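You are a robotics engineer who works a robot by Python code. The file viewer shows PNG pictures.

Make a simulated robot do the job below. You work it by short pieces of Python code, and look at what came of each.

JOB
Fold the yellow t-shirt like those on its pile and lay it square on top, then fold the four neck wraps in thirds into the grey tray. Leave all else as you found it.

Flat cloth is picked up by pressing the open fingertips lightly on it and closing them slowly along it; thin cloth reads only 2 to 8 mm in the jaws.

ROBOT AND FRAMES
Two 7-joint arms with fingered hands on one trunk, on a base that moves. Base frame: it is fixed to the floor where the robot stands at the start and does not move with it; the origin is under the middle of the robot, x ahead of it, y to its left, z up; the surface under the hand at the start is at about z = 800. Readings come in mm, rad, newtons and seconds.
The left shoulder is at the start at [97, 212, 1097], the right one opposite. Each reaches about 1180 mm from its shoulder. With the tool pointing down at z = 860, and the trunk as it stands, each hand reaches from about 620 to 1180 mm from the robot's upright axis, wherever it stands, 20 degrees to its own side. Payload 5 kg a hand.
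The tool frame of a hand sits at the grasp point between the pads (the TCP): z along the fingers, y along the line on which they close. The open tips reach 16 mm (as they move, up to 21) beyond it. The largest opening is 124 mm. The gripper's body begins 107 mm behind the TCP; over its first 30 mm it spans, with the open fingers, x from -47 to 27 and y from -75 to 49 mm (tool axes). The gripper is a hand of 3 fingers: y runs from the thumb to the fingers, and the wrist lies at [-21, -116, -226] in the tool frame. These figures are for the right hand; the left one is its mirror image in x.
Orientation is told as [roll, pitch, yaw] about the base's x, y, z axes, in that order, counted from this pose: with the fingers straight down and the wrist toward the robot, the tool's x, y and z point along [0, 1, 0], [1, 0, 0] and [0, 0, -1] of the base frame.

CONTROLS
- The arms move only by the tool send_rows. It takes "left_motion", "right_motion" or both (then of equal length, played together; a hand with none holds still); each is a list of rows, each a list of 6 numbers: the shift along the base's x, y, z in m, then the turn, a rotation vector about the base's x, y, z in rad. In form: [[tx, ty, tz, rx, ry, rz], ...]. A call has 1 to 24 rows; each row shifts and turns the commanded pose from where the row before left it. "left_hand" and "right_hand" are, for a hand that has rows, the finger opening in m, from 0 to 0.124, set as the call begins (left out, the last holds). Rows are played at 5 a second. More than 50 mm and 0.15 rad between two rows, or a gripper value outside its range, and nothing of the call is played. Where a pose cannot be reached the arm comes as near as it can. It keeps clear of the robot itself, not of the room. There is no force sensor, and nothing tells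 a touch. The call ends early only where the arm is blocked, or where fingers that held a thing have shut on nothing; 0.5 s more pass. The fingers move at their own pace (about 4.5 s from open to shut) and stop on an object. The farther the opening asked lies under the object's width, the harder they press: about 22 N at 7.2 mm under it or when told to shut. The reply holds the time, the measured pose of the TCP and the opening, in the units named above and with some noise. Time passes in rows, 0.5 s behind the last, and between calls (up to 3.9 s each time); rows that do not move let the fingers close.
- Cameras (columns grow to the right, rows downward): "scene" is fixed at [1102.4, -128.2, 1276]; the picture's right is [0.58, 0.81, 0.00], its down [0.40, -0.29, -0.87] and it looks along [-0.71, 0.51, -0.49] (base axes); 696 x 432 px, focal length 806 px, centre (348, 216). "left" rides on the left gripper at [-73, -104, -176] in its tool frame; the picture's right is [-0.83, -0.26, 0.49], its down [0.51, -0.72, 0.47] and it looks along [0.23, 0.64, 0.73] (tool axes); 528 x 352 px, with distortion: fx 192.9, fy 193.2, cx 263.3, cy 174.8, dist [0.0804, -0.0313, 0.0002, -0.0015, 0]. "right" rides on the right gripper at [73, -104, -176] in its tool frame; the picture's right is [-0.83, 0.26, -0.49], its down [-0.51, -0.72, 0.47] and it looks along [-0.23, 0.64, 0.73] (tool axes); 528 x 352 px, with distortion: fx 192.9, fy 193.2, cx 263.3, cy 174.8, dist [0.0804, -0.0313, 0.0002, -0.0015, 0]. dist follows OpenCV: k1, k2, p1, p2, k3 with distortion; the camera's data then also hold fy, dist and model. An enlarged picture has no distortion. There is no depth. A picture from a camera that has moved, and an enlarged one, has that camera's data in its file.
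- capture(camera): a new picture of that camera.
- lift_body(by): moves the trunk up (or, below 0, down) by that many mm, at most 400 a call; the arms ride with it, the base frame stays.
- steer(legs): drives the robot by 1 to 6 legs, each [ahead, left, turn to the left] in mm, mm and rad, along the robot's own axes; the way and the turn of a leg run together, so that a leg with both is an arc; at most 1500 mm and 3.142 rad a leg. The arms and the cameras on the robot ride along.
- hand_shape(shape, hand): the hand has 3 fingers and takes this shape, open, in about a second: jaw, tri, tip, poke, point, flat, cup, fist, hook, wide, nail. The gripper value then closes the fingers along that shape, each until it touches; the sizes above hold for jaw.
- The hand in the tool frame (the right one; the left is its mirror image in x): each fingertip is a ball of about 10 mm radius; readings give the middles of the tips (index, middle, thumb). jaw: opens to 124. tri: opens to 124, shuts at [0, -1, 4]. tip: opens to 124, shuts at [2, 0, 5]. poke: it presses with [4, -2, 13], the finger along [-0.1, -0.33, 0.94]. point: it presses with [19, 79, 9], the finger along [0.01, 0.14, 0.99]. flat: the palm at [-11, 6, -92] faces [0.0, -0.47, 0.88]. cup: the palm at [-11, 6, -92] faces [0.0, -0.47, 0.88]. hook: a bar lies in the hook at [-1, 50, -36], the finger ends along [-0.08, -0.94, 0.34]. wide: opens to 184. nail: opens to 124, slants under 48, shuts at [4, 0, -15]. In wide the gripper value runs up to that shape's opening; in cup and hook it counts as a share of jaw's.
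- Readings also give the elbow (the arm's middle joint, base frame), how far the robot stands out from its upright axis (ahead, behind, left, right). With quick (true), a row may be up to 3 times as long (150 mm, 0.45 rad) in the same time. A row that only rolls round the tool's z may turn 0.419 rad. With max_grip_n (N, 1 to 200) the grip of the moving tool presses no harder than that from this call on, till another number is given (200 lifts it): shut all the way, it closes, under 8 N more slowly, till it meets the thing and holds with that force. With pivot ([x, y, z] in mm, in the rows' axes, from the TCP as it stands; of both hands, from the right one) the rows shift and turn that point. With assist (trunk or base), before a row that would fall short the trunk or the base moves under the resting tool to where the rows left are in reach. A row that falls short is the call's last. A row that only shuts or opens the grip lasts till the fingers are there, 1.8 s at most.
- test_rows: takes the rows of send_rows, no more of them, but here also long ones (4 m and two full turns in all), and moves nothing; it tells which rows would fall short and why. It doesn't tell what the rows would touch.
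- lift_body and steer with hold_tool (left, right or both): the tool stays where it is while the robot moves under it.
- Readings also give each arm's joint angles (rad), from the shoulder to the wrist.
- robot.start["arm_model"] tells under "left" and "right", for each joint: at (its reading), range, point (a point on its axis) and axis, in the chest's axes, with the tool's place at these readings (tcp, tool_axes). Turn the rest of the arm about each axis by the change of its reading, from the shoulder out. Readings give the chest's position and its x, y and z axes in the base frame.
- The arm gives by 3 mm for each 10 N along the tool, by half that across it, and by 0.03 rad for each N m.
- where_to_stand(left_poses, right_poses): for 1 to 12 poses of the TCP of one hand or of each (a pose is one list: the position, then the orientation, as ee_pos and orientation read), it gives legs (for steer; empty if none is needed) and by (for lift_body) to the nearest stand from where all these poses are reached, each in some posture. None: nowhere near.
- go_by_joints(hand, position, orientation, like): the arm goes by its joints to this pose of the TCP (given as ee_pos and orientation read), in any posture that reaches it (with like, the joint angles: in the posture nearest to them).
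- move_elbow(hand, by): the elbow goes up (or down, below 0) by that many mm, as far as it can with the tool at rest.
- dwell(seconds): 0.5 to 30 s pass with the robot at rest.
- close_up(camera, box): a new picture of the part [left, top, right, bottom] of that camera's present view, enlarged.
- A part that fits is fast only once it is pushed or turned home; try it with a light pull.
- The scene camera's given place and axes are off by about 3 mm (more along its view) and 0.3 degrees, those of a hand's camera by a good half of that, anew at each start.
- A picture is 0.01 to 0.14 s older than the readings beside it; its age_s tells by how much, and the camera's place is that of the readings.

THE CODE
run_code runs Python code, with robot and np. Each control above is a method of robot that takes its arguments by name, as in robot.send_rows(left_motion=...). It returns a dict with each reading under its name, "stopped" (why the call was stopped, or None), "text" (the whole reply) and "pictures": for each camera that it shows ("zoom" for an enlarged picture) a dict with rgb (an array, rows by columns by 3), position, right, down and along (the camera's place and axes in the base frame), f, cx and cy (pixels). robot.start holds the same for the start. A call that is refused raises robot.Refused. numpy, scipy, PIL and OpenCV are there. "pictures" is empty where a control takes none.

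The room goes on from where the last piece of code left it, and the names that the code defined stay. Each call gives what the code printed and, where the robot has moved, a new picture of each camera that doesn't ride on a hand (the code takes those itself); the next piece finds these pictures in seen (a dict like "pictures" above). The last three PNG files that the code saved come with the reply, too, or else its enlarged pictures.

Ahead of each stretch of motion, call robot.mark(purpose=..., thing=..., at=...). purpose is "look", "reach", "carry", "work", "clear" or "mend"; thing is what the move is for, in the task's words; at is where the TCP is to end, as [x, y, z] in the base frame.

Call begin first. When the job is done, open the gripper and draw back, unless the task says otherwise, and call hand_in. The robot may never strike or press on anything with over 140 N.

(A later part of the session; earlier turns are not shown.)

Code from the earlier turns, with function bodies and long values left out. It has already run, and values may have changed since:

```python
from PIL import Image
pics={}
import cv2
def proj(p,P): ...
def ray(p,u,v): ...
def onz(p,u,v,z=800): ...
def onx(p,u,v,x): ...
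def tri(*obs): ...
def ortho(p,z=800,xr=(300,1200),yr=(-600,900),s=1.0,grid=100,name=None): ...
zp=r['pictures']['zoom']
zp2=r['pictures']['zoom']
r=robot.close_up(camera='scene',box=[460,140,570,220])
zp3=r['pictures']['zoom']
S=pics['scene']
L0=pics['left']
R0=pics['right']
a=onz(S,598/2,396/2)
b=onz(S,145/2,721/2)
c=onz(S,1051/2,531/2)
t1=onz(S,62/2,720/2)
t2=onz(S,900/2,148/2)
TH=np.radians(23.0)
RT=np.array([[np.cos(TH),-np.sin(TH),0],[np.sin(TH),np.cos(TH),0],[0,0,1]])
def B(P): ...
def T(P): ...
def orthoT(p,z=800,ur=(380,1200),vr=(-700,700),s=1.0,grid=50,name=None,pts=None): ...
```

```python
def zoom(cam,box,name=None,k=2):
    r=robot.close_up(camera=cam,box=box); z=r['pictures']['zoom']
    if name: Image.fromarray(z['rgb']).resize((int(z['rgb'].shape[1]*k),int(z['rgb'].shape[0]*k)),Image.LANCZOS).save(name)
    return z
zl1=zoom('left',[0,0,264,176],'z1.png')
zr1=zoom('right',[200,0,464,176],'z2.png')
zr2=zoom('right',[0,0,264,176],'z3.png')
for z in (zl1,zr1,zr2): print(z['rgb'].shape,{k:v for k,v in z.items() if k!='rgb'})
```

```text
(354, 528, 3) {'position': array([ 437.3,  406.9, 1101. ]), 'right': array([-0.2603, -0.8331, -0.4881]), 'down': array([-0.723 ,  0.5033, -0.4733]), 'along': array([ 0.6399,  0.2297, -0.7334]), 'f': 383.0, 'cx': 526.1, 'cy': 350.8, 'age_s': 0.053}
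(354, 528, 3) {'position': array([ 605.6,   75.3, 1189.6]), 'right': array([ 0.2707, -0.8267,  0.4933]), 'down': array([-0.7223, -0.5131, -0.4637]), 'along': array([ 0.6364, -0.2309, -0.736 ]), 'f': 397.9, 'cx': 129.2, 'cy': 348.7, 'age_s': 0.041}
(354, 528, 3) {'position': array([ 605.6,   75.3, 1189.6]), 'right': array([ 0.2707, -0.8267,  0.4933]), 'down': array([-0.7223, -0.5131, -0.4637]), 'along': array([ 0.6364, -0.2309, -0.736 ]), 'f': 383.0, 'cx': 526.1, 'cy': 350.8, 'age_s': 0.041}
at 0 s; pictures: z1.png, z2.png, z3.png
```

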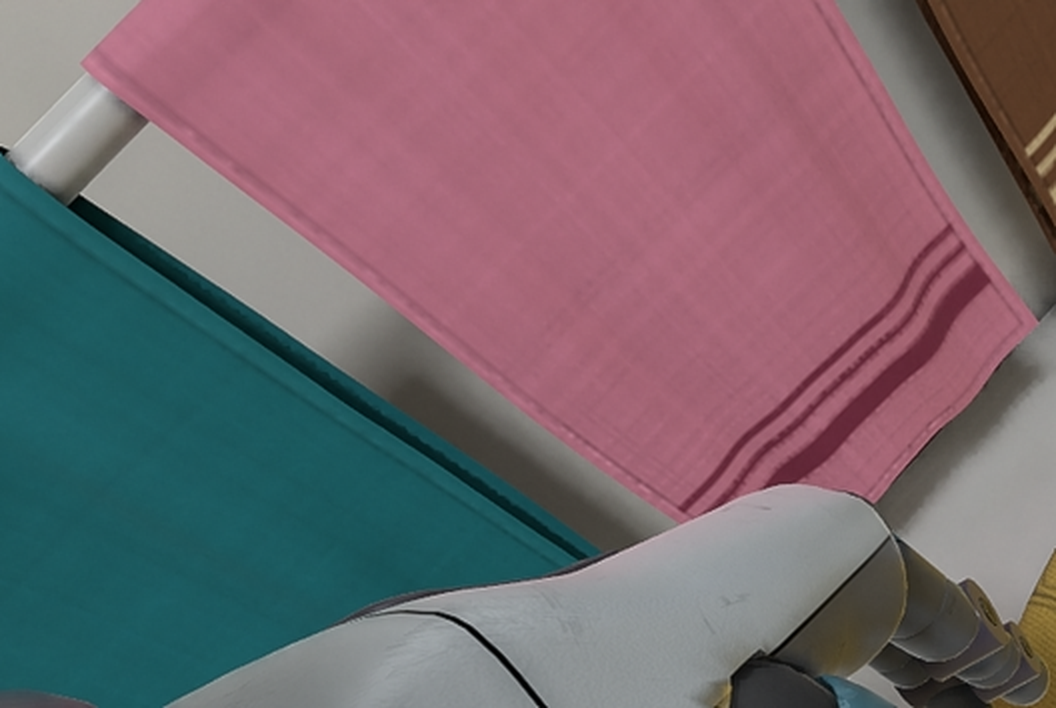

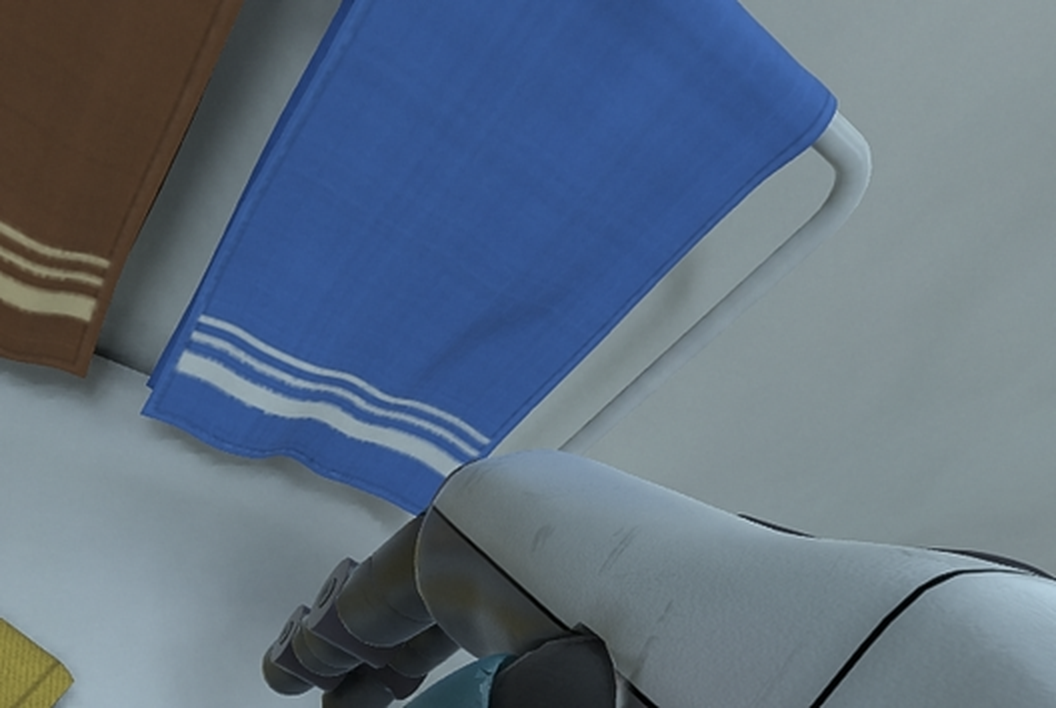

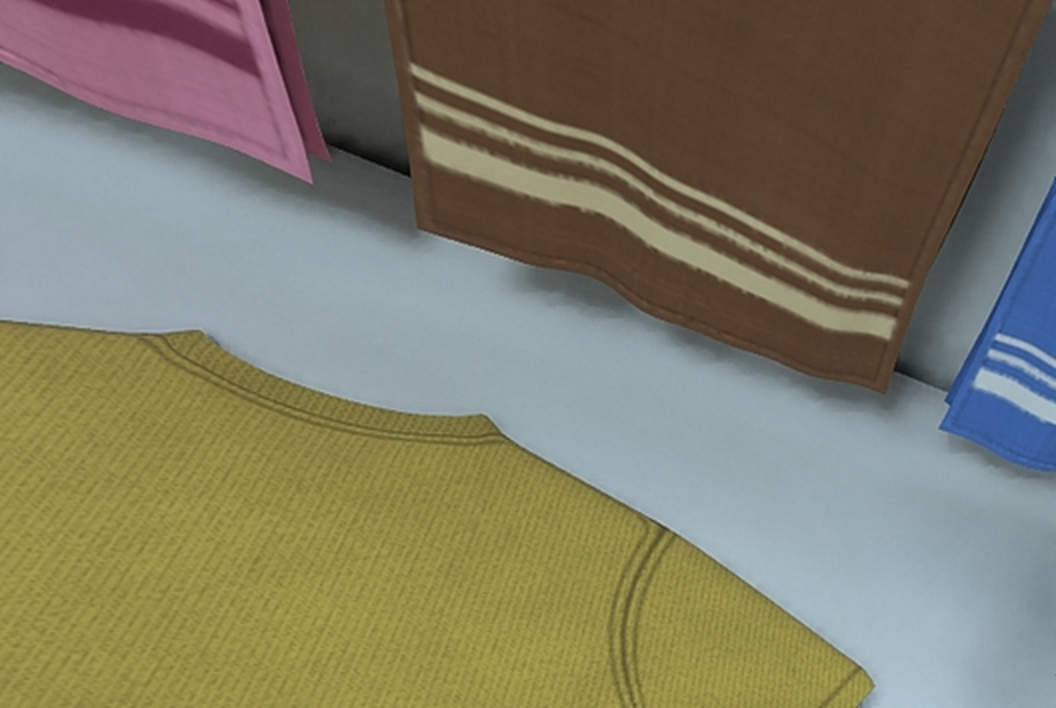

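```python
def TP(p):
    q=dict(p)
    for k in ['position','right','down','along']: q[k]=T(p[k])
    return q
print(T([917.8,406.8,866.6]),T([931.9,367.9,868.2]))
def front(p,u=1005,vr=(-750,750),zr=(780,1350),s=1.0,grid=50,name=None):
    q=TP(p)
    zs=np.arange(zr[1],zr[0],-1/s);ys=np.arange(vr[1],vr[0],-1/s)
    Z,Y=np.meshgrid(zs,ys,indexing='ij')
    uv=proj(q,np.stack([np.full_like(Z,u),Y,Z],-1));uv=np.nan_to_num(uv,nan=-100).astype(np.float32)
    im=cv2.remap(np.ascontiguousarray(p['rgb']),uv[...,0],uv[...,1],cv2.INTER_CUBIC)
    ov=im.copy()
    for z in range(int(np.ceil(zr[0]/grid))*grid,zr[1]+1,grid):
        r=int((zr[1]-z)*s);cv2.line(ov,(0,r),(im.shape[1],r),(255,0,0),1)
    for y in range(int(np.ceil(vr[0]/grid))*grid,vr[1]+1,grid):
        c=int((vr[1]-y)*s);cv2.line(ov,(c,0),(c,im.shape[0]),(255,0,0),1)
    im=cv2.addWeighted(ov,0.3,im,0.7,0)
    for z in range(int(np.ceil(zr[0]/grid))*grid,zr[1]+1,grid): cv2.putText(im,str(z),(2,int((zr[1]-z)*s)-2),0,0.4,(255,255,255),1)
    for y in range(int(np.ceil(vr[0]/grid))*grid,vr[1]+1,grid): cv2.putText(im,str(y),(int((vr[1]-y)*s)+2,12),0,0.4,(255,255,255),1)
    if name: Image.fromarray(im).save(name)
    return im
a=front(L0);b=front(R0)
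Image.fromarray(np.vstack([a,b])).save('f.png')
for h in ['left','right']: print(h,T(robot.start[h+'_ee_pos']),T(robot.start[h+'_elbow']))
print(T(S['position']))
```

```text
[1003.78877757   15.84834466  866.6       ] [1001.5684551   -25.46860305  868.2       ]
left [686.40296995 228.89721023 925.1       ] [342.66877675 554.16181702 888.9       ]
right [ 654.04985249 -275.2376981  1012.3       ] [ 305.16206475 -607.31490533 1123.9       ]
[ 964.67281977 -548.75071826 1276.        ]
at 0 s; pictures: f.png
```

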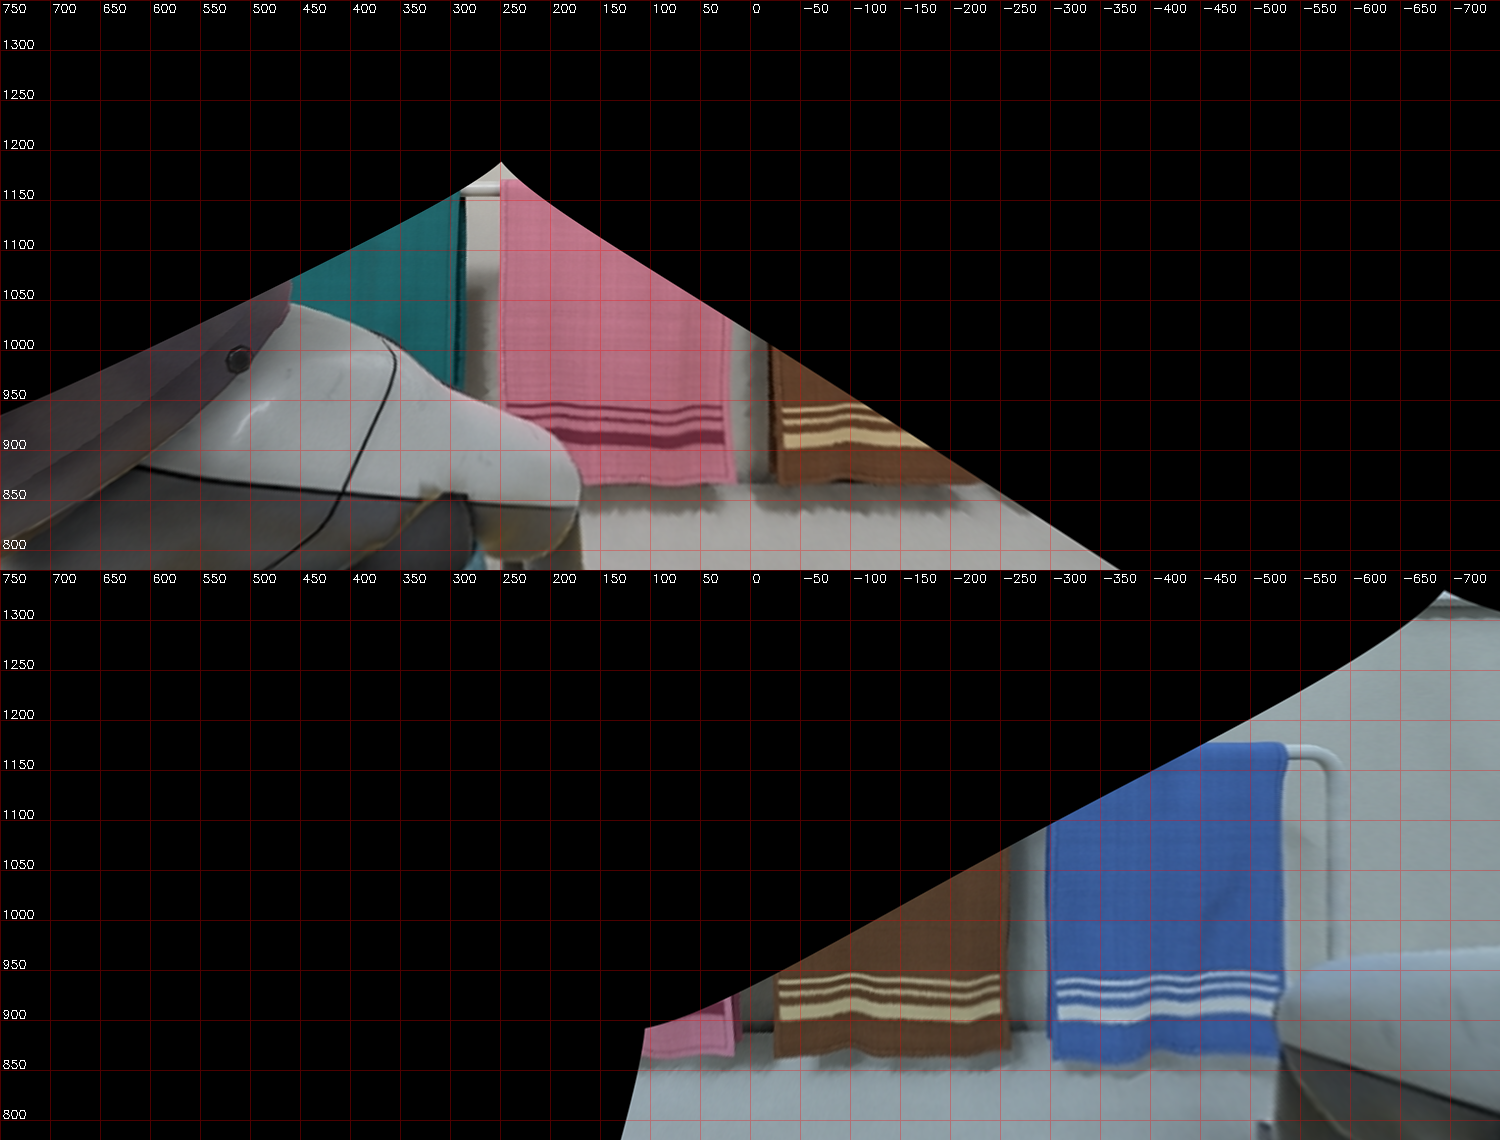

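```python
from scipy.spatial.transform import Rotation as Rot, Slerp
RB0=np.array([[0,1,0],[1,0,0],[0,0,-1.]]).T
def R_from_ori(o): return Rot.from_euler('xyz',o).as_matrix()@RB0
def ori_from_R(R): return Rot.from_matrix(R@RB0.T).as_euler('xyz')
def Rx(a): return Rot.from_euler('x',a,degrees=True).as_matrix()
def Ry(a): return Rot.from_euler('y',a,degrees=True).as_matrix()
def Rz(a): return Rot.from_euler('z',a,degrees=True).as_matrix()
# tool orientation in table frame: yaw about z, then lean (wrist toward +v positive), pitch (fingers forward positive)
def O(yaw=0,lean=0,pitch=0): return Rx(-lean)@Ry(-pitch)@Rz(yaw)@RB0
def poseB(P,R): return [float(x) for x in B(P)]+[float(x) for x in ori_from_R(RT@R)]
print(O(0,30,0)[:,2],O(0,0,30)[:,2])
Lp=[poseB([820,245,815],O()),poseB([820,-70,830],O(0,-40)),poseB([486,-172,815],O()),poseB([486,-20,830],O(0,40)),poseB([905,60,820],O()),poseB([490,60,840],O())]
Rp=[poseB([486,155,815],O()),poseB([486,10,830],O(0,-40)),poseB([820,-262,815],O()),poseB([820,60,830],O(0,40)),poseB([905,-80,820],O()),poseB([490,-80,840],O())]
r=robot.where_to_stand(left_poses=Lp,right_poses=Rp);print(r['text'])
for i in range(6):
    print(i,robot.where_to_stand(left_poses=[Lp[i]])['text'],'|',robot.where_to_stand(right_poses=[Rp[i]])['text'])
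print(robot.start['text'])
```

```text
[ 0.        -0.5       -0.8660254] [ 0.5        0.        -0.8660254]
legs: [[75.0, 300.0, 0.0], [0.0, 0.0, -0.262]]
by: 200.0
0 legs: []
by: 0.0 | legs: []
by: 0.0
1 legs: []
by: 0.0 | legs: []
by: 0.0
2 legs: []
by: 0.0 | legs: []
by: 0.0
3 legs: []
by: 200.0 | legs: [[75.0, 75.0, 0.0]]
by: 0.0
4 legs: []
by: 0.0 | legs: [[75.0, 0.0, 0.0]]
by: 0.0
5 legs: [[-150.0, 0.0, 0.0]]
by: 0.0 | legs: []
by: 0.0
clock: 0.0
left_ee_pos: [542.4, 478.9, 925.1]
left_orientation: [-0.004, 0.0, 0.002]
left_width: 123.6
left_shape: jaw
left_fingertips: [[-9.6, 70.2, 3.6], [15.2, 70.8, 5.2], [0.3, -71.7, 1.3]]
left_joint angles: [0.49, 1.084, 0.604, 2.302, 1.164, -1.63, 0.407]
left_elbow: [98.9, 644.0, 888.9]
right_ee_pos: [709.6, 2.2, 1012.3]
right_orientation: [-0.002, 0.007, 0.005]
right_width: 123.8
right_shape: jaw
right_fingertips: [[9.4, 70.4, 4.2], [-15.4, 71.4, 5.0], [-0.1, -72.7, 2.3]]
right_joint angles: [2.232, 0.567, -1.299, 2.014, 1.091, -1.712, 1.335]
right_elbow: [518.2, -439.8, 1123.9]
trunk travel left (down, up): [-286.0, 277.0]
robot x, y, heading: [0.1, -0.3, -0.007]
stands out: [810.0, 300.0, 740.0, 520.0]
chest position: [80.5, -0.0, 1108.9]
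chest axes: [[0.8129, -0.0001, -0.5825], [0.0001, 1.0, 0.0], [0.5825, 0.0, 0.8129]]
at 0 s; pictures: scene
```

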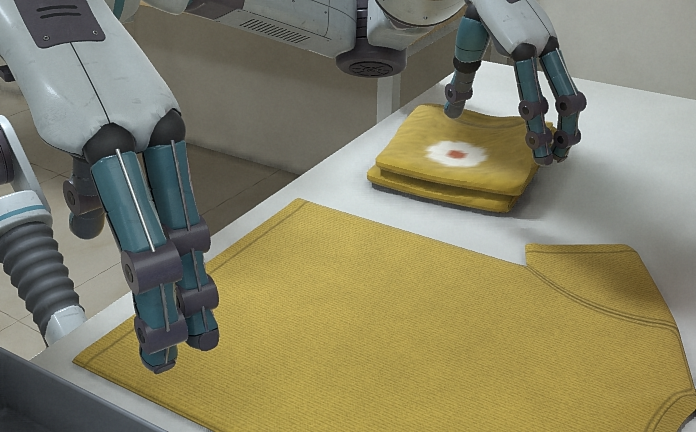

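```python
AM=robot.start['arm_model']
def fk(h,q):
    m=AM[h];R=np.eye(3);t=np.zeros(3);pts=[];axs=[]
    for i in range(7):
        a=np.array(m['axis'][i]);a=a/np.linalg.norm(a);p=np.array(m['point'][i])
        pts.append(R@p+t);axs.append(R@a)
        Ri=Rot.from_rotvec(a*(q[i]-m['at'][i])).as_matrix()
        t=R@(p-Ri@p)+t;R=R@Ri
    return R@np.array(m['tcp'])+t,R@np.array(m['tool_axes']).T,np.array(pts),np.array(axs)
from scipy.optimize import least_squares
def ik(h,P,R,q0,w=0.3):
    rg=np.array(AM[h]['range']);mid=rg.mean(1);half=(rg[:,1]-rg[:,0])/2
    def f(q):
        p,r,_,_=fk(h,q)
        return np.r_[(p-P),300*Rot.from_matrix(r@R.T).as_rotvec(),w*((q-mid)/half)**3*5]
    s=least_squares(f,np.clip(q0,rg[:,0]+1e-3,rg[:,1]-1e-3),bounds=(rg[:,0],rg[:,1]))
    return s.x,np.linalg.norm(s.fun[:6]),np.minimum(s.x-rg[:,0],rg[:,1]-s.x)
LT=[([820,245,815],O()),([820,-70,830],O(0,-40)),([486,-172,815],O()),([486,-20,830],O(0,40)),([905,60,820],O()),([490,60,840],O())]
RTt=[([486,155,815],O()),([486,10,830],O(0,-40)),([820,-262,815],O()),([820,60,830],O(0,40)),([905,-80,820],O()),([490,-80,840],O())]
def emu(P,R,du,dv=0): 
    Rh=Rz(np.degrees(-0.007))
    return [float(x) for x in Rh@(np.array(P)-[du,dv,0])]+[float(x) for x in ori_from_R(Rh@R)]
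for du in [0,-75,-150,-200,-250]:
    r=robot.where_to_stand(left_poses=[emu(*x,du) for x in LT],right_poses=[emu(*x,du) for x in RTt]);print(du,r['text'].replace('\n',' '))
Cp=np.array(robot.start['chest position']);Ca=np.array(robot.start['chest axes']).T
for du in [-100,-150,-200,-250]:
    print('du',du)
    for h,Ls in (('left',LT),('right',RTt)):
        for P,R in Ls:
            Pc=Ca.T@(np.array(P)-[du,0,0]-Cp);q,e,m=ik(h,Pc,Ca.T@R,np.array(AM[h]['at']))
            el=Ca@fk(h,q)[2][3]+Cp+[du,0,0]
            print(h,P,round(e,1),np.round(q,2),round(m.min(),2),np.round(el))
```

```text
0 legs: [[75.0, -150.0, 0.0], [0.0, 0.0, 0.262]] by: 200.0
-75 legs: [] by: 0.0
-150 legs: [[75.0, 0.0, 0.0]] by: 0.0
-200 legs: [[300.0, -150.0, 0.0], [0.0, 0.0, 0.262]] by: 200.0
-250 legs: [[300.0, 0.0, 0.0]] by: 200.0
du -100
left [820, 245, 815] 0.0 [ 1.87  0.78 -1.2   1.54  0.91 -1.21  0.76] 0.8 [346. 523. 994.]
left [820, -70, 830] 0.0 [ 2.15 -0.   -1.7   1.1   0.71 -1.68  0.87] 0.33 [ 475.  176. 1073.]
left [486, -172, 815] 0.0 [ 2.26  0.2  -1.76  2.09  0.93 -1.61  1.93] 0.4 [ 472.  273. 1121.]
left [486, -20, 830] 0.0 [ 1.38  0.84 -0.98  2.42  0.62 -1.16  1.62] 0.1 [246. 547. 862.]
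left [905, 60, 820] 0.0 [ 1.96  0.38 -1.25  1.18  0.83 -1.23  0.8 ] 0.78 [ 444.  356. 1001.]
left [490, 60, 840] 0.0 [ 2.15  0.78 -1.61  2.4   0.85 -1.58  1.63] 0.11 [ 361.  524. 1079.]
right [486, 155, 815] 0.0 [ 2.25  0.24 -1.76  2.12  0.92 -1.61  1.93] 0.39 [ 469. -291. 1120.]
right [486, 10, 830] 0.0 [ 1.36  0.86 -0.97  2.42  0.63 -1.14  1.61] 0.09 [ 238. -556.  865.]
right [820, -262, 815] 0.0 [ 1.86  0.8  -1.19  1.53  0.92 -1.2   0.73] 0.81 [ 340. -531.  993.]
right [820, 60, 830] 0.0 [ 2.16  0.02 -1.7   1.12  0.71 -1.67  0.88] 0.33 [ 475. -186. 1075.]
right [905, -80, 820] 0.0 [ 1.95  0.4  -1.24  1.19  0.83 -1.22  0.78] 0.78 [ 439. -369.  999.]
right [490, -80, 840] 0.0 [ 2.12  0.84 -1.58  2.42  0.84 -1.57  1.58] 0.1 [ 343. -543. 1072.]
du -150
left [820, 245, 815] 0.0 [ 1.88  0.68 -1.17  1.36  0.91 -1.18  0.66] 0.83 [324. 488. 989.]
left [820, -70, 830] 0.0 [ 2.08 -0.08 -1.55  0.87  0.55 -1.6   0.71] 0.32 [ 418.  138. 1043.]
left [486, -172, 815] 0.0 [ 2.22  0.23 -1.72  2.    0.9  -1.58  1.81] 0.43 [ 421.  285. 1103.]
left [486, -20, 830] 0.0 [ 1.43  0.81 -0.98  2.3   0.68 -1.1   1.56] 0.21 [214. 538. 868.]
left [905, 60, 820] 0.0 [ 1.97  0.26 -1.19  0.93  0.82 -1.16  0.66] 0.67 [ 409.  305. 1006.]
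left [490, 60, 840] 0.0 [ 2.11  0.77 -1.57  2.29  0.85 -1.54  1.53] 0.23 [ 313.  520. 1068.]
right [486, 155, 815] 0.0 [ 2.21  0.26 -1.72  2.02  0.89 -1.58  1.8 ] 0.43 [ 418. -303. 1101.]
right [486, 10, 830] 0.0 [ 1.42  0.83 -0.97  2.3   0.69 -1.09  1.55] 0.21 [ 206. -546.  871.]
right [820, -262, 815] 0.0 [ 1.87  0.7  -1.16  1.35  0.92 -1.17  0.63] 0.83 [ 318. -495.  989.]
right [820, 60, 830] 0.0 [ 2.08 -0.05 -1.55  0.9   0.56 -1.61  0.72] 0.35 [ 419. -150. 1044.]
right [905, -80, 820] 0.0 [ 1.96  0.29 -1.18  0.95  0.83 -1.16  0.65] 0.69 [ 405. -318. 1004.]
right [490, -80, 840] 0.0 [ 2.09  0.82 -1.54  2.3   0.85 -1.52  1.49] 0.21 [ 297. -538. 1063.]
du -200
left [820, 245, 815] 0.0 [ 1.89  0.57 -1.12  1.15  0.9  -1.15  0.54] 0.85 [302. 444. 987.]
left [820, -70, 830] 0.0 [ 2.05 -0.23 -1.41  0.5   0.42 -1.44  0.56] 0.17 [ 350.   67. 1038.]
left [486, -172, 815] 0.0 [ 2.17  0.24 -1.67  1.89  0.88 -1.54  1.69] 0.47 [ 370.  290. 1085.]
left [486, -20, 830] 0.0 [ 1.47  0.78 -0.99  2.18  0.74 -1.06  1.49] 0.33 [182. 526. 874.]
left [905, 60, 820] 0.0 [ 2.02  0.1  -1.15  0.57  0.86 -1.05  0.48] 0.51 [ 372.  229. 1031.]
left [490, 60, 840] 0.0 [ 2.09  0.75 -1.52  2.17  0.85 -1.49  1.43] 0.35 [ 269.  512. 1059.]
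right [486, 155, 815] 0.0 [ 2.17  0.27 -1.67  1.92  0.87 -1.54  1.69] 0.47 [ 367. -307. 1084.]
right [486, 10, 830] 0.0 [ 1.47  0.8  -0.98  2.18  0.75 -1.05  1.48] 0.33 [ 176. -533.  876.]
right [820, -262, 815] 0.0 [ 1.89  0.59 -1.11  1.14  0.91 -1.15  0.51] 0.86 [ 298. -451.  987.]
right [820, 60, 830] 0.0 [ 2.05 -0.2  -1.41  0.55  0.43 -1.46  0.57] 0.2 [ 355.  -83. 1036.]
right [905, -80, 820] 0.0 [ 2.02  0.14 -1.14  0.59  0.86 -1.06  0.47] 0.54 [ 370. -245. 1028.]
right [490, -80, 840] 0.0 [ 2.07  0.79 -1.5   2.18  0.85 -1.48  1.4 ] 0.34 [ 255. -528. 1054.]
du -250
left [820, 245, 815] 0.0 [ 1.92  0.44 -1.05  0.89  0.89 -1.11  0.39] 0.84 [281. 388. 993.]
left [820, -70, 830] 24.2 [ 2.07 -0.37 -1.26  0.16  0.3  -1.21  0.46] 0.03 [ 279.    7. 1055.]
left [486, -172, 815] 0.0 [ 2.14  0.24 -1.63  1.77  0.86 -1.5   1.58] 0.5 [ 319.  289. 1069.]
left [486, -20, 830] 0.0 [ 1.52  0.74 -0.99  2.05  0.79 -1.02  1.41] 0.46 [152. 511. 879.]
left [905, 60, 820] 24.4 [ 2.06 -0.1  -0.49  0.16  0.33 -0.9   0.22] 0.12 [ 321.  146. 1068.]
left [490, 60, 840] 0.0 [ 2.06  0.72 -1.49  2.04  0.86 -1.45  1.34] 0.47 [ 228.  499. 1050.]
right [486, 155, 815] 0.0 [ 2.13  0.27 -1.62  1.8   0.85 -1.5   1.57] 0.5 [ 316. -305. 1067.]
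right [486, 10, 830] 0.0 [ 1.51  0.76 -0.99  2.06  0.81 -1.01  1.4 ] 0.46 [ 146. -518.  881.]
right [820, -262, 815] 0.0 [ 1.91  0.46 -1.03  0.88  0.9  -1.1   0.36] 0.85 [ 278. -394.  993.]
right [820, 60, 830] 20.9 [ 2.06 -0.37 -1.07  0.16  0.12 -1.22  0.44] 0.03 [ 280.  -11. 1055.]
right [905, -80, 820] 22.3 [ 2.07 -0.07 -0.68  0.16  0.54 -0.9   0.22] 0.12 [ 322. -156. 1068.]
right [490, -80, 840] 0.0 [ 2.05  0.76 -1.47  2.05  0.86 -1.44  1.31] 0.46 [ 215. -515. 1046.]
at 0 s; pictures: scene
```

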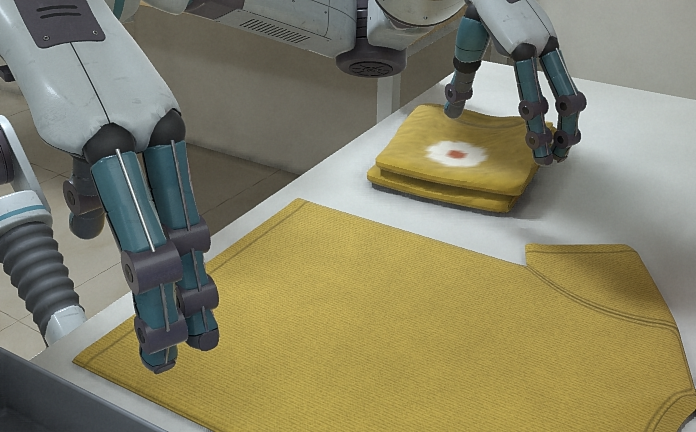

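```python
HS=('left','right')
cur={};last=None
def meas(r,h): return T(r[h+'_ee_pos']),RT.T@R_from_ori(r[h+'_orientation'])
def sync(r,hs=HS):
    for h in hs: cur[h]=meas(r,h)
def rep(r):
    global last
    last=r
    print('t',r['clock'],'stopped:',r['stopped'])
    for h in HS:
        P,R=meas(r,h)
        e=P-cur[h][0] if h in cur else np.zeros(3)
        ea=np.degrees(Rot.from_matrix(R@cur[h][1].T).as_rotvec()) if h in cur else np.zeros(3)
        print(' ',h,np.round(P,1),'err',np.round(e,1),np.round(ea,1),'w',r[h+'_width'],'elb',np.round(T(r[h+'_elbow'])),'q',np.round(r[h+'_joint angles'],2))
def tips(r,h):
    P,R=meas(r,h);return np.array(r[h+'_fingertips'])@R.T+P
def cap(c,name=None,k=2):
    p=robot.capture(camera=c)['pictures'][c]
    if name: Image.fromarray(p['rgb']).resize((int(p['rgb'].shape[1]*k),int(p['rgb'].shape[0]*k)),Image.LANCZOS).save(name)
    return p
robot.mark(purpose='reach',thing='yellow t-shirt',at=[float(x) for x in B([610,-7,1012])])
r=robot.steer(legs=[[-96,-29,float(TH+0.007)]])
sync(r);rep(r);print(r['text'])
L1=cap('left','l.png');R1=cap('right','r.png')
```

```text
t 2.2 stopped: None
  left [435.8 478.3 925. ] err [0. 0. 0.] [0. 0. 0.] w 123.8 elb [-10. 636. 889.] q [ 0.49  1.08  0.6   2.3   1.16 -1.63  0.41]
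  right [ 611.3    4.5 1012.1] err [0. 0. 0.] [0. 0. 0.] w 123.8 elb [ 427. -441. 1124.] q [ 2.23  0.57 -1.3   2.01  1.09 -1.71  1.34]
clock: 2.2
left_ee_pos: [214.3, 610.6, 925.0]
left_orientation: [-0.004, 0.002, 0.421]
left_width: 123.8
left_shape: jaw
left_fingertips: [[-9.6, 70.2, 3.6], [15.6, 72.0, 5.0], [0.3, -71.7, 1.3]]
left_joint angles: [0.49, 1.084, 0.604, 2.302, 1.164, -1.63, 0.407]
left_elbow: [-257.9, 581.0, 889.1]
right_ee_pos: [560.9, 243.0, 1012.1]
right_orientation: [-0.002, 0.009, 0.424]
right_width: 123.8
right_shape: jaw
right_fingertips: [[9.4, 70.4, 4.2], [-15.4, 71.4, 5.0], [-0.1, -72.7, 2.3]]
right_joint angles: [2.232, 0.567, -1.299, 2.014, 1.091, -1.712, 1.335]
right_elbow: [565.0, -238.8, 1123.8]
trunk travel left (down, up): [-286.0, 277.0]
robot x, y, heading: [-89.5, -50.2, 0.418]
stands out: [810.0, 300.0, 740.0, 520.0]
chest position: [-13.0, -14.6, 1108.6]
chest axes: [[0.7426, 0.3299, -0.5828], [-0.4059, 0.9139, 0.0001], [0.5327, 0.2365, 0.8126]]
at 2 s; pictures: scene, l.png, r.png
```

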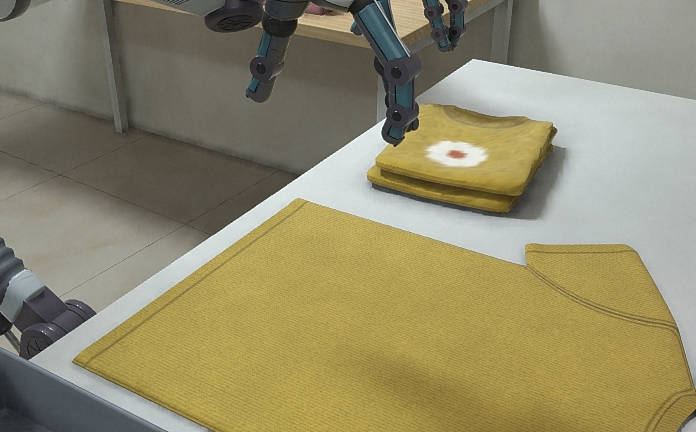

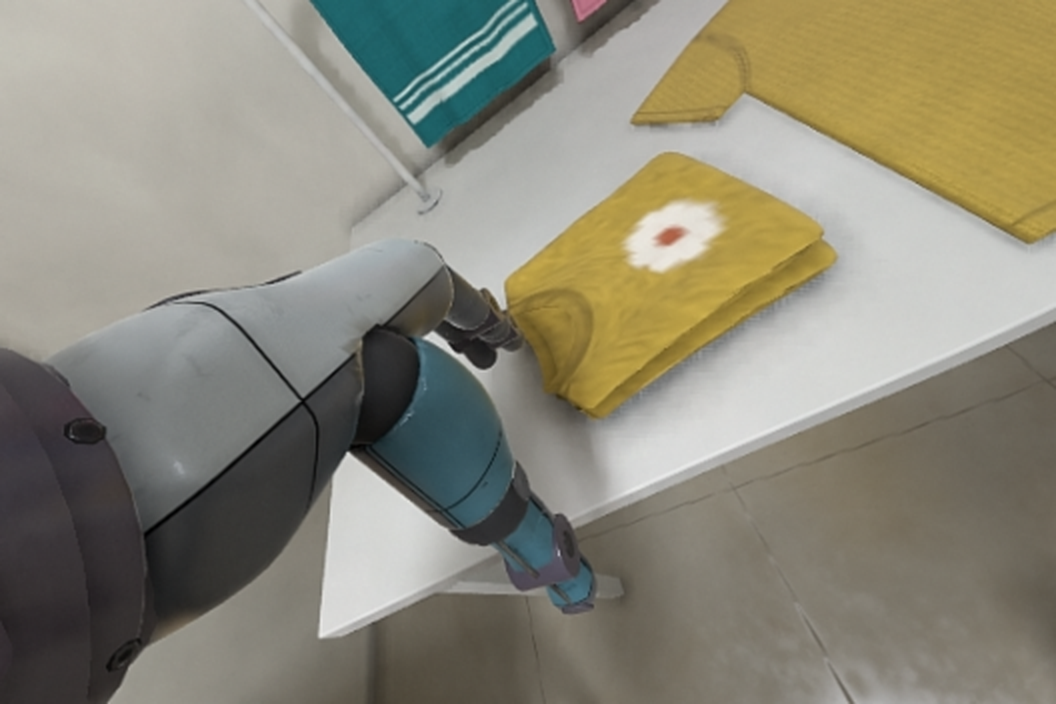

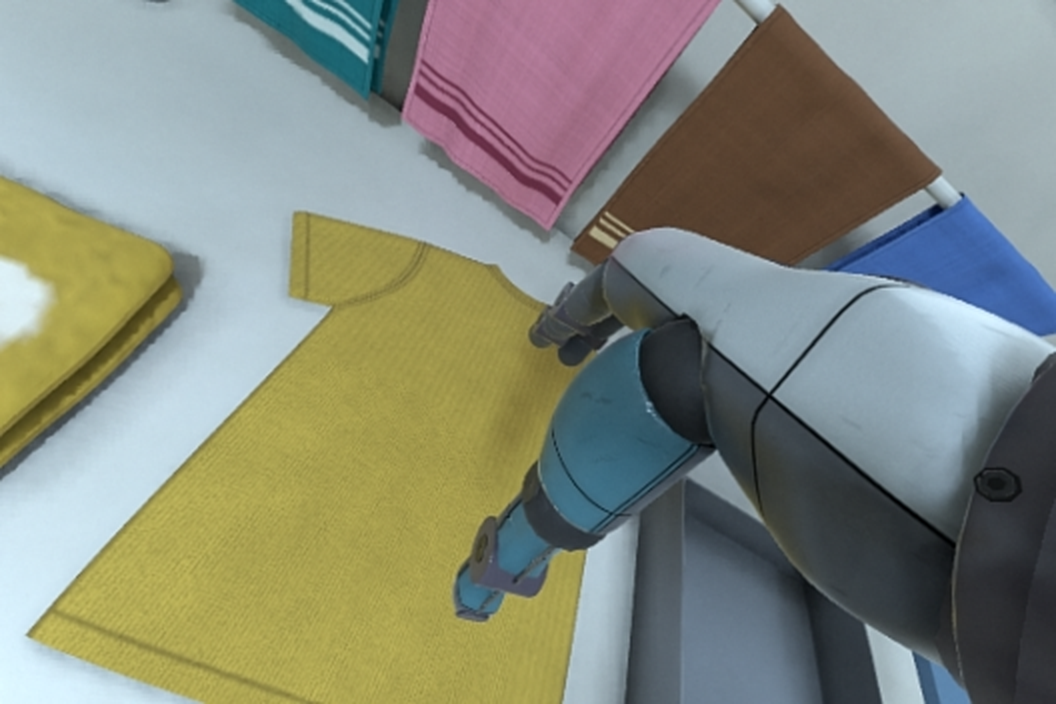

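```python
S1=seen['scene']
X,e=tri((S1,456.5,154),(L1,670/2,236/2));print('print',T(X),e)
for nm,s,l in [('hem corner',(299,198),(1030/2,243/2)),('armpit',(525.5,265.5),(745/2,93/2))]:
    X,e=tri((S1,*s),(L1,*l));print(nm,T(X),e)
for nm,s,l in [('hem corner',(299,198),(27/2,635/2)),('armpit',(525.5,265.5),(332/2,307/2))]:
    X,e=tri((S1,*s),(R1,*l));print(nm,T(X),e)
zs=zoom('scene',[355,85,575,225],'z1.png')
zl=zoom('left',[235,65,435,220])
a=orthoT(zs,838,(450,750),(200,550),2.2);b=orthoT(zl,838,(450,750),(200,550),2.2)
Image.fromarray(np.hstack([a,b])).save('o1.png')
Image.fromarray(zl['rgb']).resize((1056,708),Image.LANCZOS).save('z2.png')
```

```text
print [593.57449006 331.93559624 831.52887108] [1.2, 1.2]
hem corner [457.50793774 172.78444486 801.24485249] [3.0, 3.0]
armpit [748.92142558 175.80027248 799.4664672 ] [1.0, 1.0]
hem corner [453.44509992 175.12896387 799.26700847] [1.0, 1.0]
armpit [748.0375363  177.60942622 797.94658541] [0.6, 0.6]
at 2 s; pictures: z1.png, o1.png, z2.png
```

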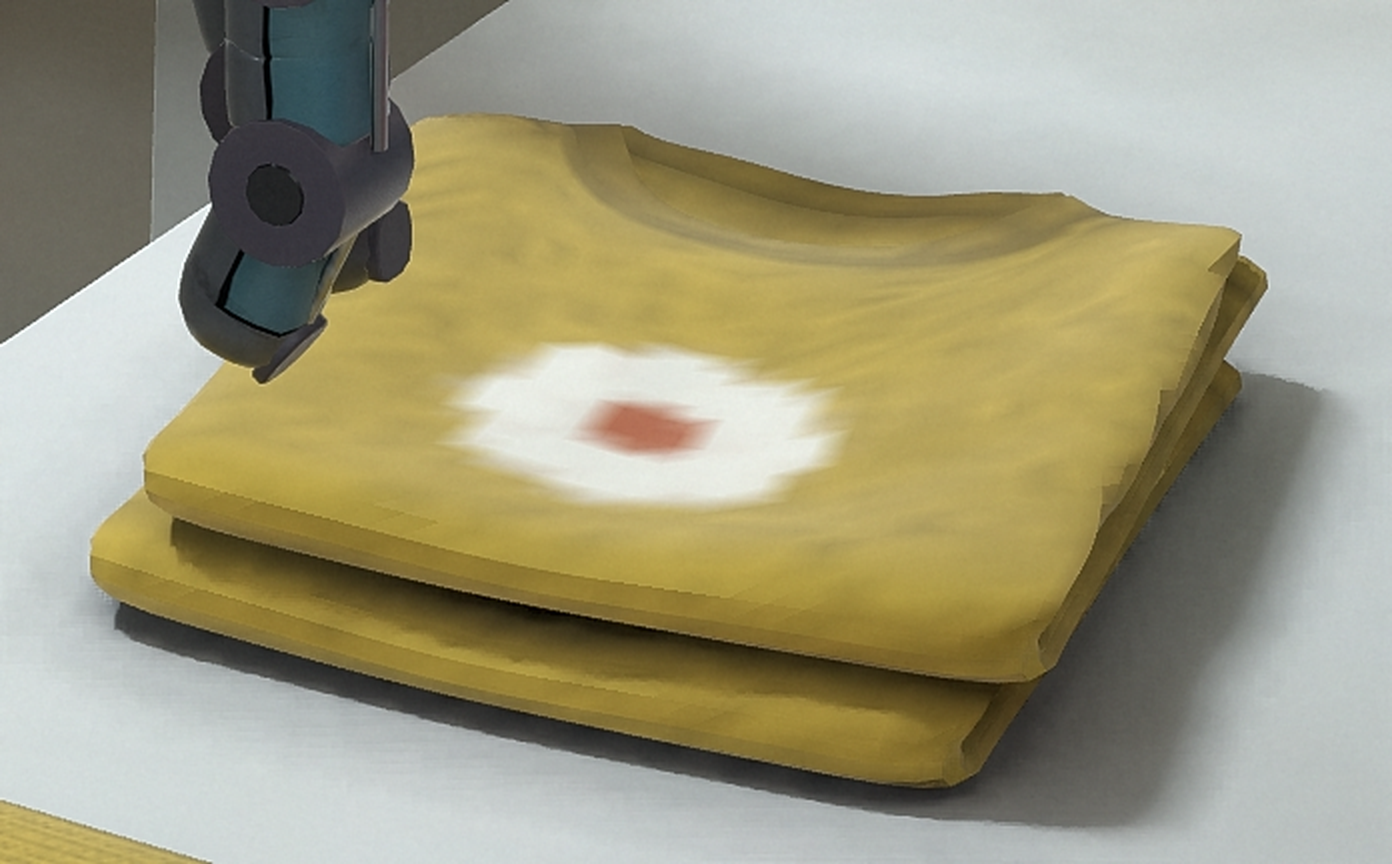

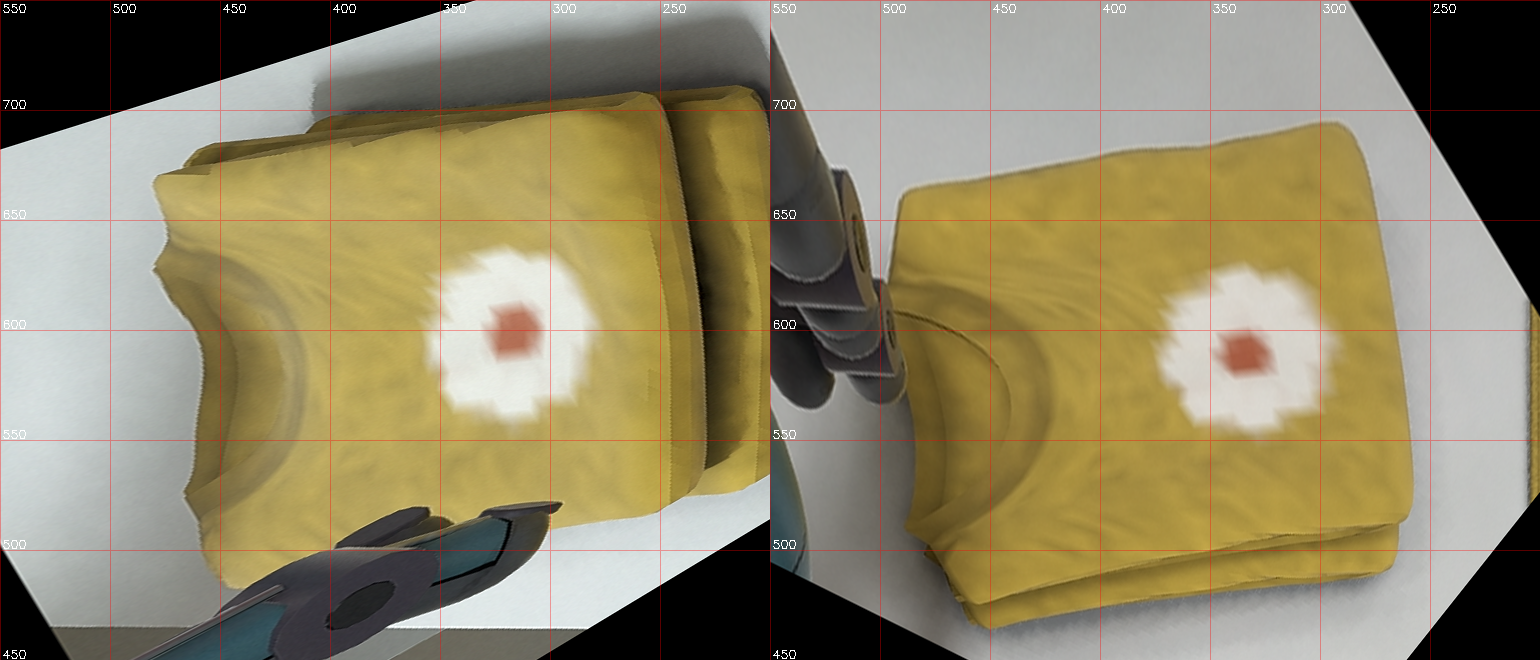

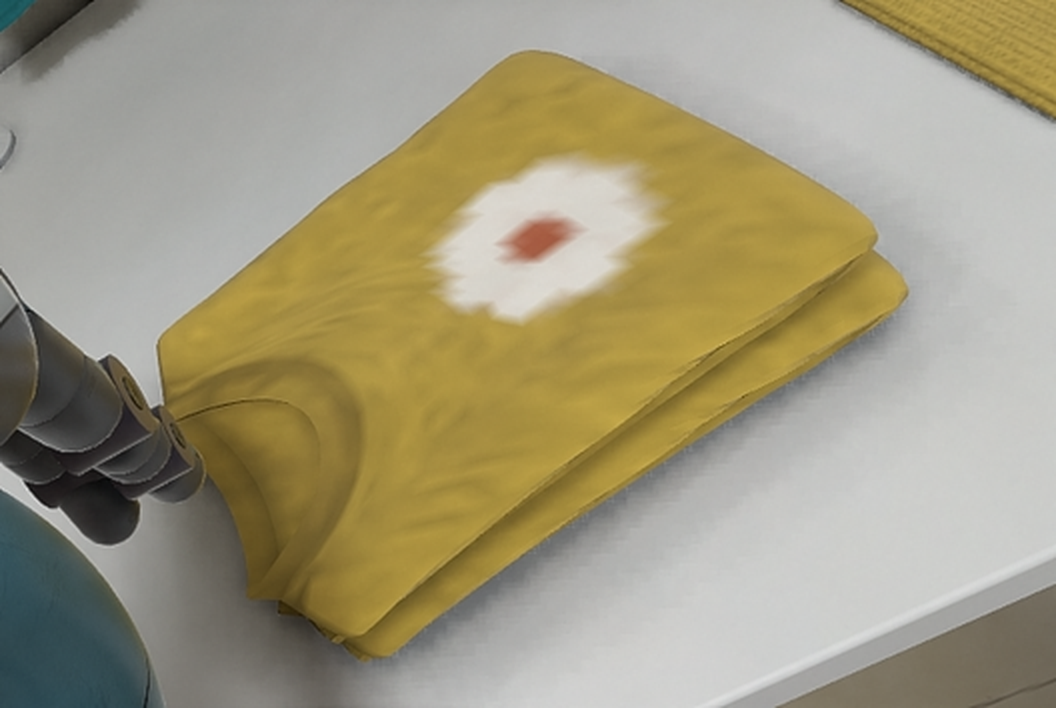

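```python
from scipy.interpolate import CubicSpline, PchipInterpolator
from scipy.spatial.transform import RotationSpline
def ease(n,a=0.25):
    # trapezoid speed profile, n samples in (0,1]
    t=np.linspace(0,1,2001);v=np.minimum(1,np.minimum(t,1-t)/a+0.15) if a>0 else np.ones_like(t)
    s=np.r_[0,np.cumsum((v[1:]+v[:-1])/2)];s/=s[-1]
    return np.interp(np.arange(1,n+1)/n,t,s)
def path(start,wps,n,ts=None,a=0.25,lin=False):
    Ps=np.array([start[0]]+[w[0] for w in wps],float);Rs=[start[1]]
    for w in wps: Rs.append(w[1] if w[1] is not None else Rs[-1])
    if ts is None:
        d=[max(np.linalg.norm(Ps[i+1]-Ps[i]),250*Rot.from_matrix(Rs[i+1]@Rs[i].T).magnitude(),1e-3) for i in range(len(wps))]
        ts=np.r_[0,np.cumsum(d)]
    else: ts=np.r_[0,ts]
    ts=np.array(ts,float)/ts[-1];s=np.clip(ease(n,a),0,1)
    P=np.stack([np.interp(s,ts,Ps[:,k]) for k in range(3)],1) if (lin or len(wps)==1) else PchipInterpolator(ts,Ps)(s)
    R=Slerp(ts,Rot.from_matrix(Rs))(s).as_matrix()
    return list(zip(P,R))
def rows_of(start,seq):
    rows=[];P0,R0_=start
    for P,R in seq:
        rows.append([float(x) for x in B(P-P0)/1000]+[float(x) for x in RT@Rot.from_matrix(R@R0_.T).as_rotvec()]);P0,R0_=P,R
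    return rows
def chk(rows):
    a=np.array(rows);return round(np.linalg.norm(a[:,:3],axis=1).max()*1000,1),round(np.linalg.norm(a[:,3:],axis=1).max(),3)
def play(L=None,R=None,lw=None,rw=None,test=False,quiet=False,**kw):
    seqs={'left':L,'right':R};n=len(L if L is not None else R);r=None
    if test:
        k=max(1,int(np.ceil(n/24)));idx=list(range(n-1,-1,-k))[::-1]
        args={h+'_motion':rows_of(cur[h],[s[i] for i in idx]) for h,s in seqs.items() if s is not None}
        print({h:chk(rows_of(cur[h],s)) for h,s in seqs.items() if s is not None})
        t=robot.test_rows(**args);print(t['text']);return t
    for h,s in seqs.items():
        if s is not None:
            c=chk(rows_of(cur[h],s));assert kw.get('quick') or (c[0]<=50 and c[1]<=0.15),(h,c)
    for i in range(0,n,24):
        args=dict(kw)
        for h,w in (('left',lw),('right',rw)):
            if seqs[h] is not None:
                args[h+'_motion']=rows_of(cur[h],seqs[h][i:i+24])
                if w is not None and i==0: args[h+'_hand']=w/1000
        r=robot.send_rows(**args)
        for h in HS:
            if seqs[h] is not None: cur[h]=seqs[h][i:i+24][-1]
        if r['stopped']:
            rep(r);print(r['text']);sync(r);return r
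    if not quiet: rep(r)
    else: globals()['last']=r
    return r
def mark(p,thing,P): robot.mark(purpose=p,thing=thing,at=[float(x) for x in B(P)])
A=np.array
Lq=path(cur['left'],[(A([640,340,905]),O(15)),(A([802,231,835]),O(28))],16)
Rq=path(cur['right'],[(A([520,130,890]),O()),(A([497.5,156,835]),O())],16)
t=play(Lq,Rq,test=True)
```

```text
{'left': (np.float64(34.9), np.float64(0.038)), 'right': (np.float64(20.6), np.float64(0.002))}
every row is in reach
left fingertips at the last pose, as now bent (base frame): [[700.0, 576.0, 831.0], [681.0, 592.0, 830.0], [603.0, 470.0, 833.0]]
right fingertips at the last pose, as now bent (base frame): [[458.0, 374.0, 831.0], [469.0, 351.0, 830.0], [330.0, 309.0, 833.0]]
at 2 s; pictures: scene
```

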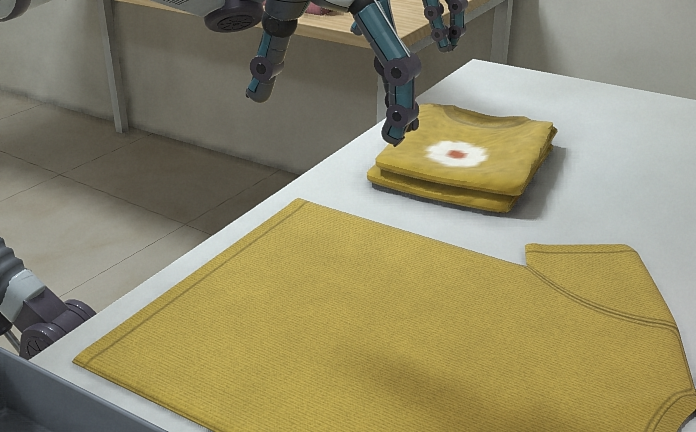

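```python
mark('reach','yellow t-shirt',[802,231,835])
r=play(Lq,Rq,lw=45,rw=45)
for h in HS: print(h,r[h+'_fingertips'],np.round(tips(r,h),1))
L2=cap('left','l.png');R2=cap('right','r.png')
```

```text
t 6.2 stopped: None
  left [801.4 231.1 835.3] err [-0.6  0.1  0.3] [ 0.2 -0.  -0.4] w 46.1 elb [358. 432. 885.] q [ 1.61  0.53 -0.74  1.59  0.42 -1.72  1.  ]
  right [496.3 155.9 835.2] err [-1.2 -0.1  0.2] [-0.1 -0.   0.1] w 44.9 elb [ 473. -299. 1058.] q [ 2.11  0.26 -1.58  2.1   0.86 -1.76  1.8 ]
left [[-7.7, 32.6, 5.2], [15.0, 32.0, 5.1], [0.5, -33.6, 3.2]] [[833.9 239.4 830.1]
 [822.8 259.3 830.3]
 [771.4 216.  832. ]]
right [[7.4, 32.5, 5.0], [-15.0, 33.0, 5.1], [-0.1, -33.0, 4.4]] [[528.7 163.3 830.2]
 [529.3 140.9 830.1]
 [463.3 155.7 830.8]]
at 6 s; pictures: scene, l.png, r.png
```

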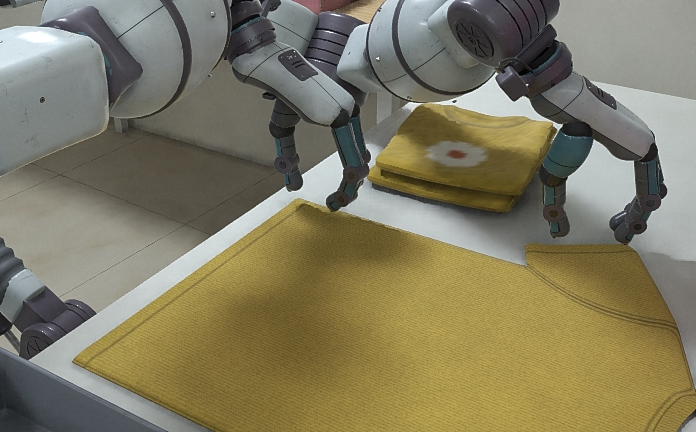

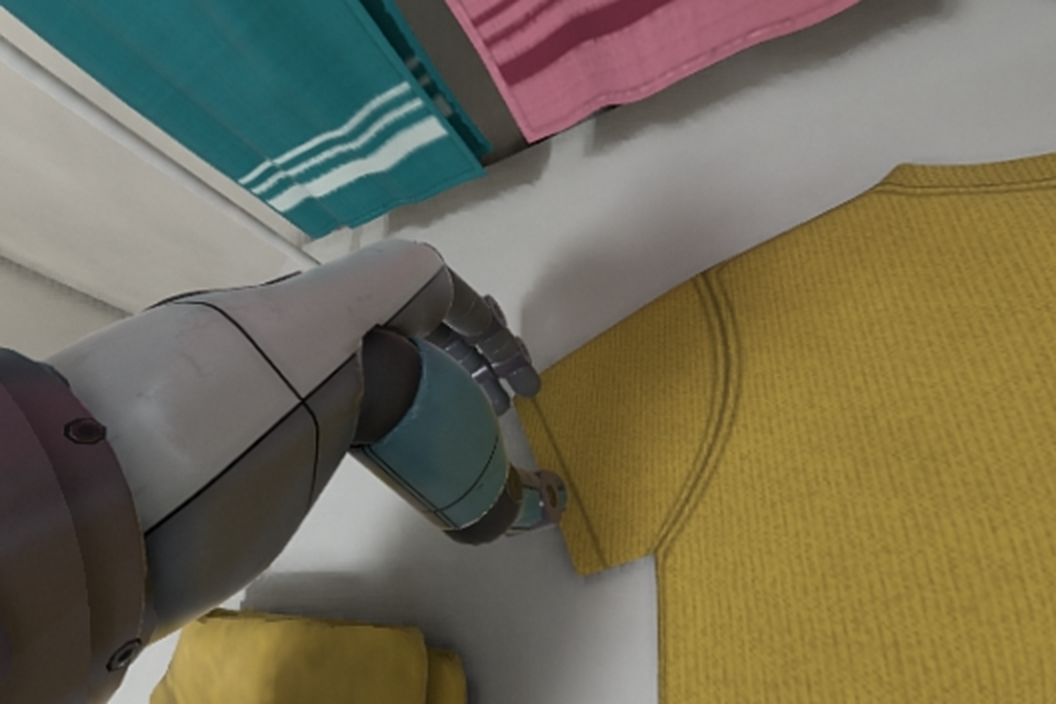

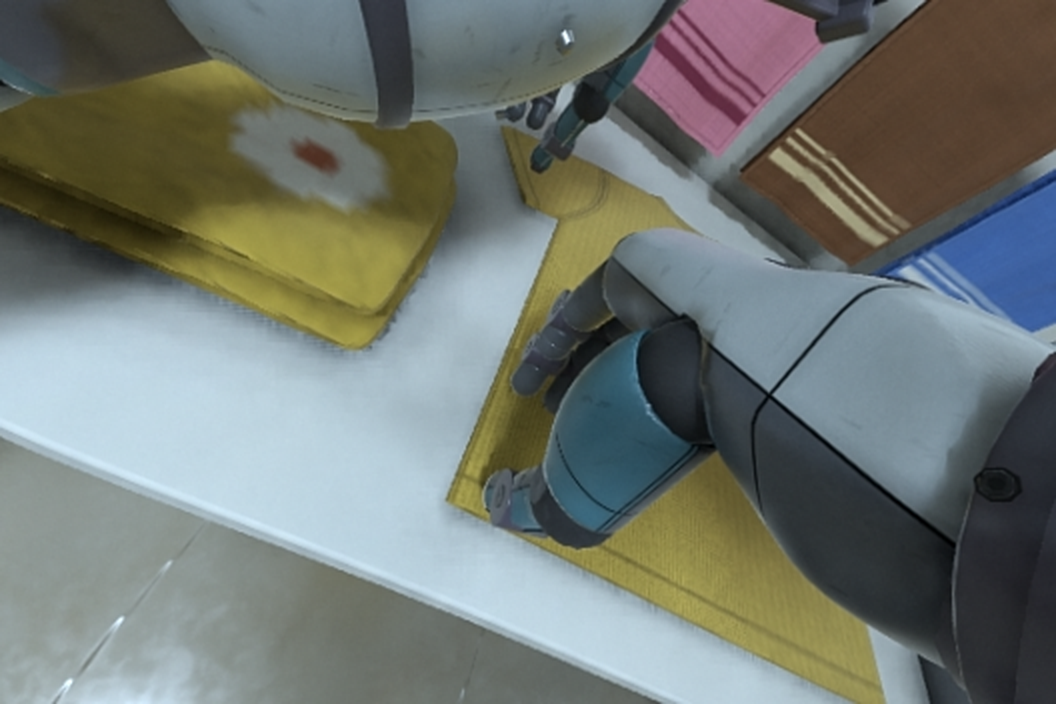

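```python
a=orthoT(L2,801,(700,900),(100,320),3.2,grid=20,pts=tips(last,'left'));b=orthoT(R2,801,(400,600),(50,270),3.2,grid=20,pts=tips(last,'right'))
Image.fromarray(np.hstack([a,b])).save('o1.png')
mark('reach','yellow t-shirt',[802,231,835])
r=robot.move_elbow(hand='left',by=130);rep(r)
```

```text
t 7.6 stopped: None
  left [802.  230.9 835.5] err [-0.  -0.1  0.5] [ 0.5 -0.1 -0. ] w 46.1 elb [ 367.  493. 1010.] q [ 1.94  0.7  -1.28  1.59  0.75 -1.53  1.28]
  right [496.1 155.7 835.7] err [-1.4 -0.3  0.7] [-0.1 -0.1  0.1] w 44.9 elb [ 473. -299. 1058.] q [ 2.11  0.26 -1.58  2.1   0.86 -1.76  1.79]
at 8 s; pictures: scene, o1.png
```

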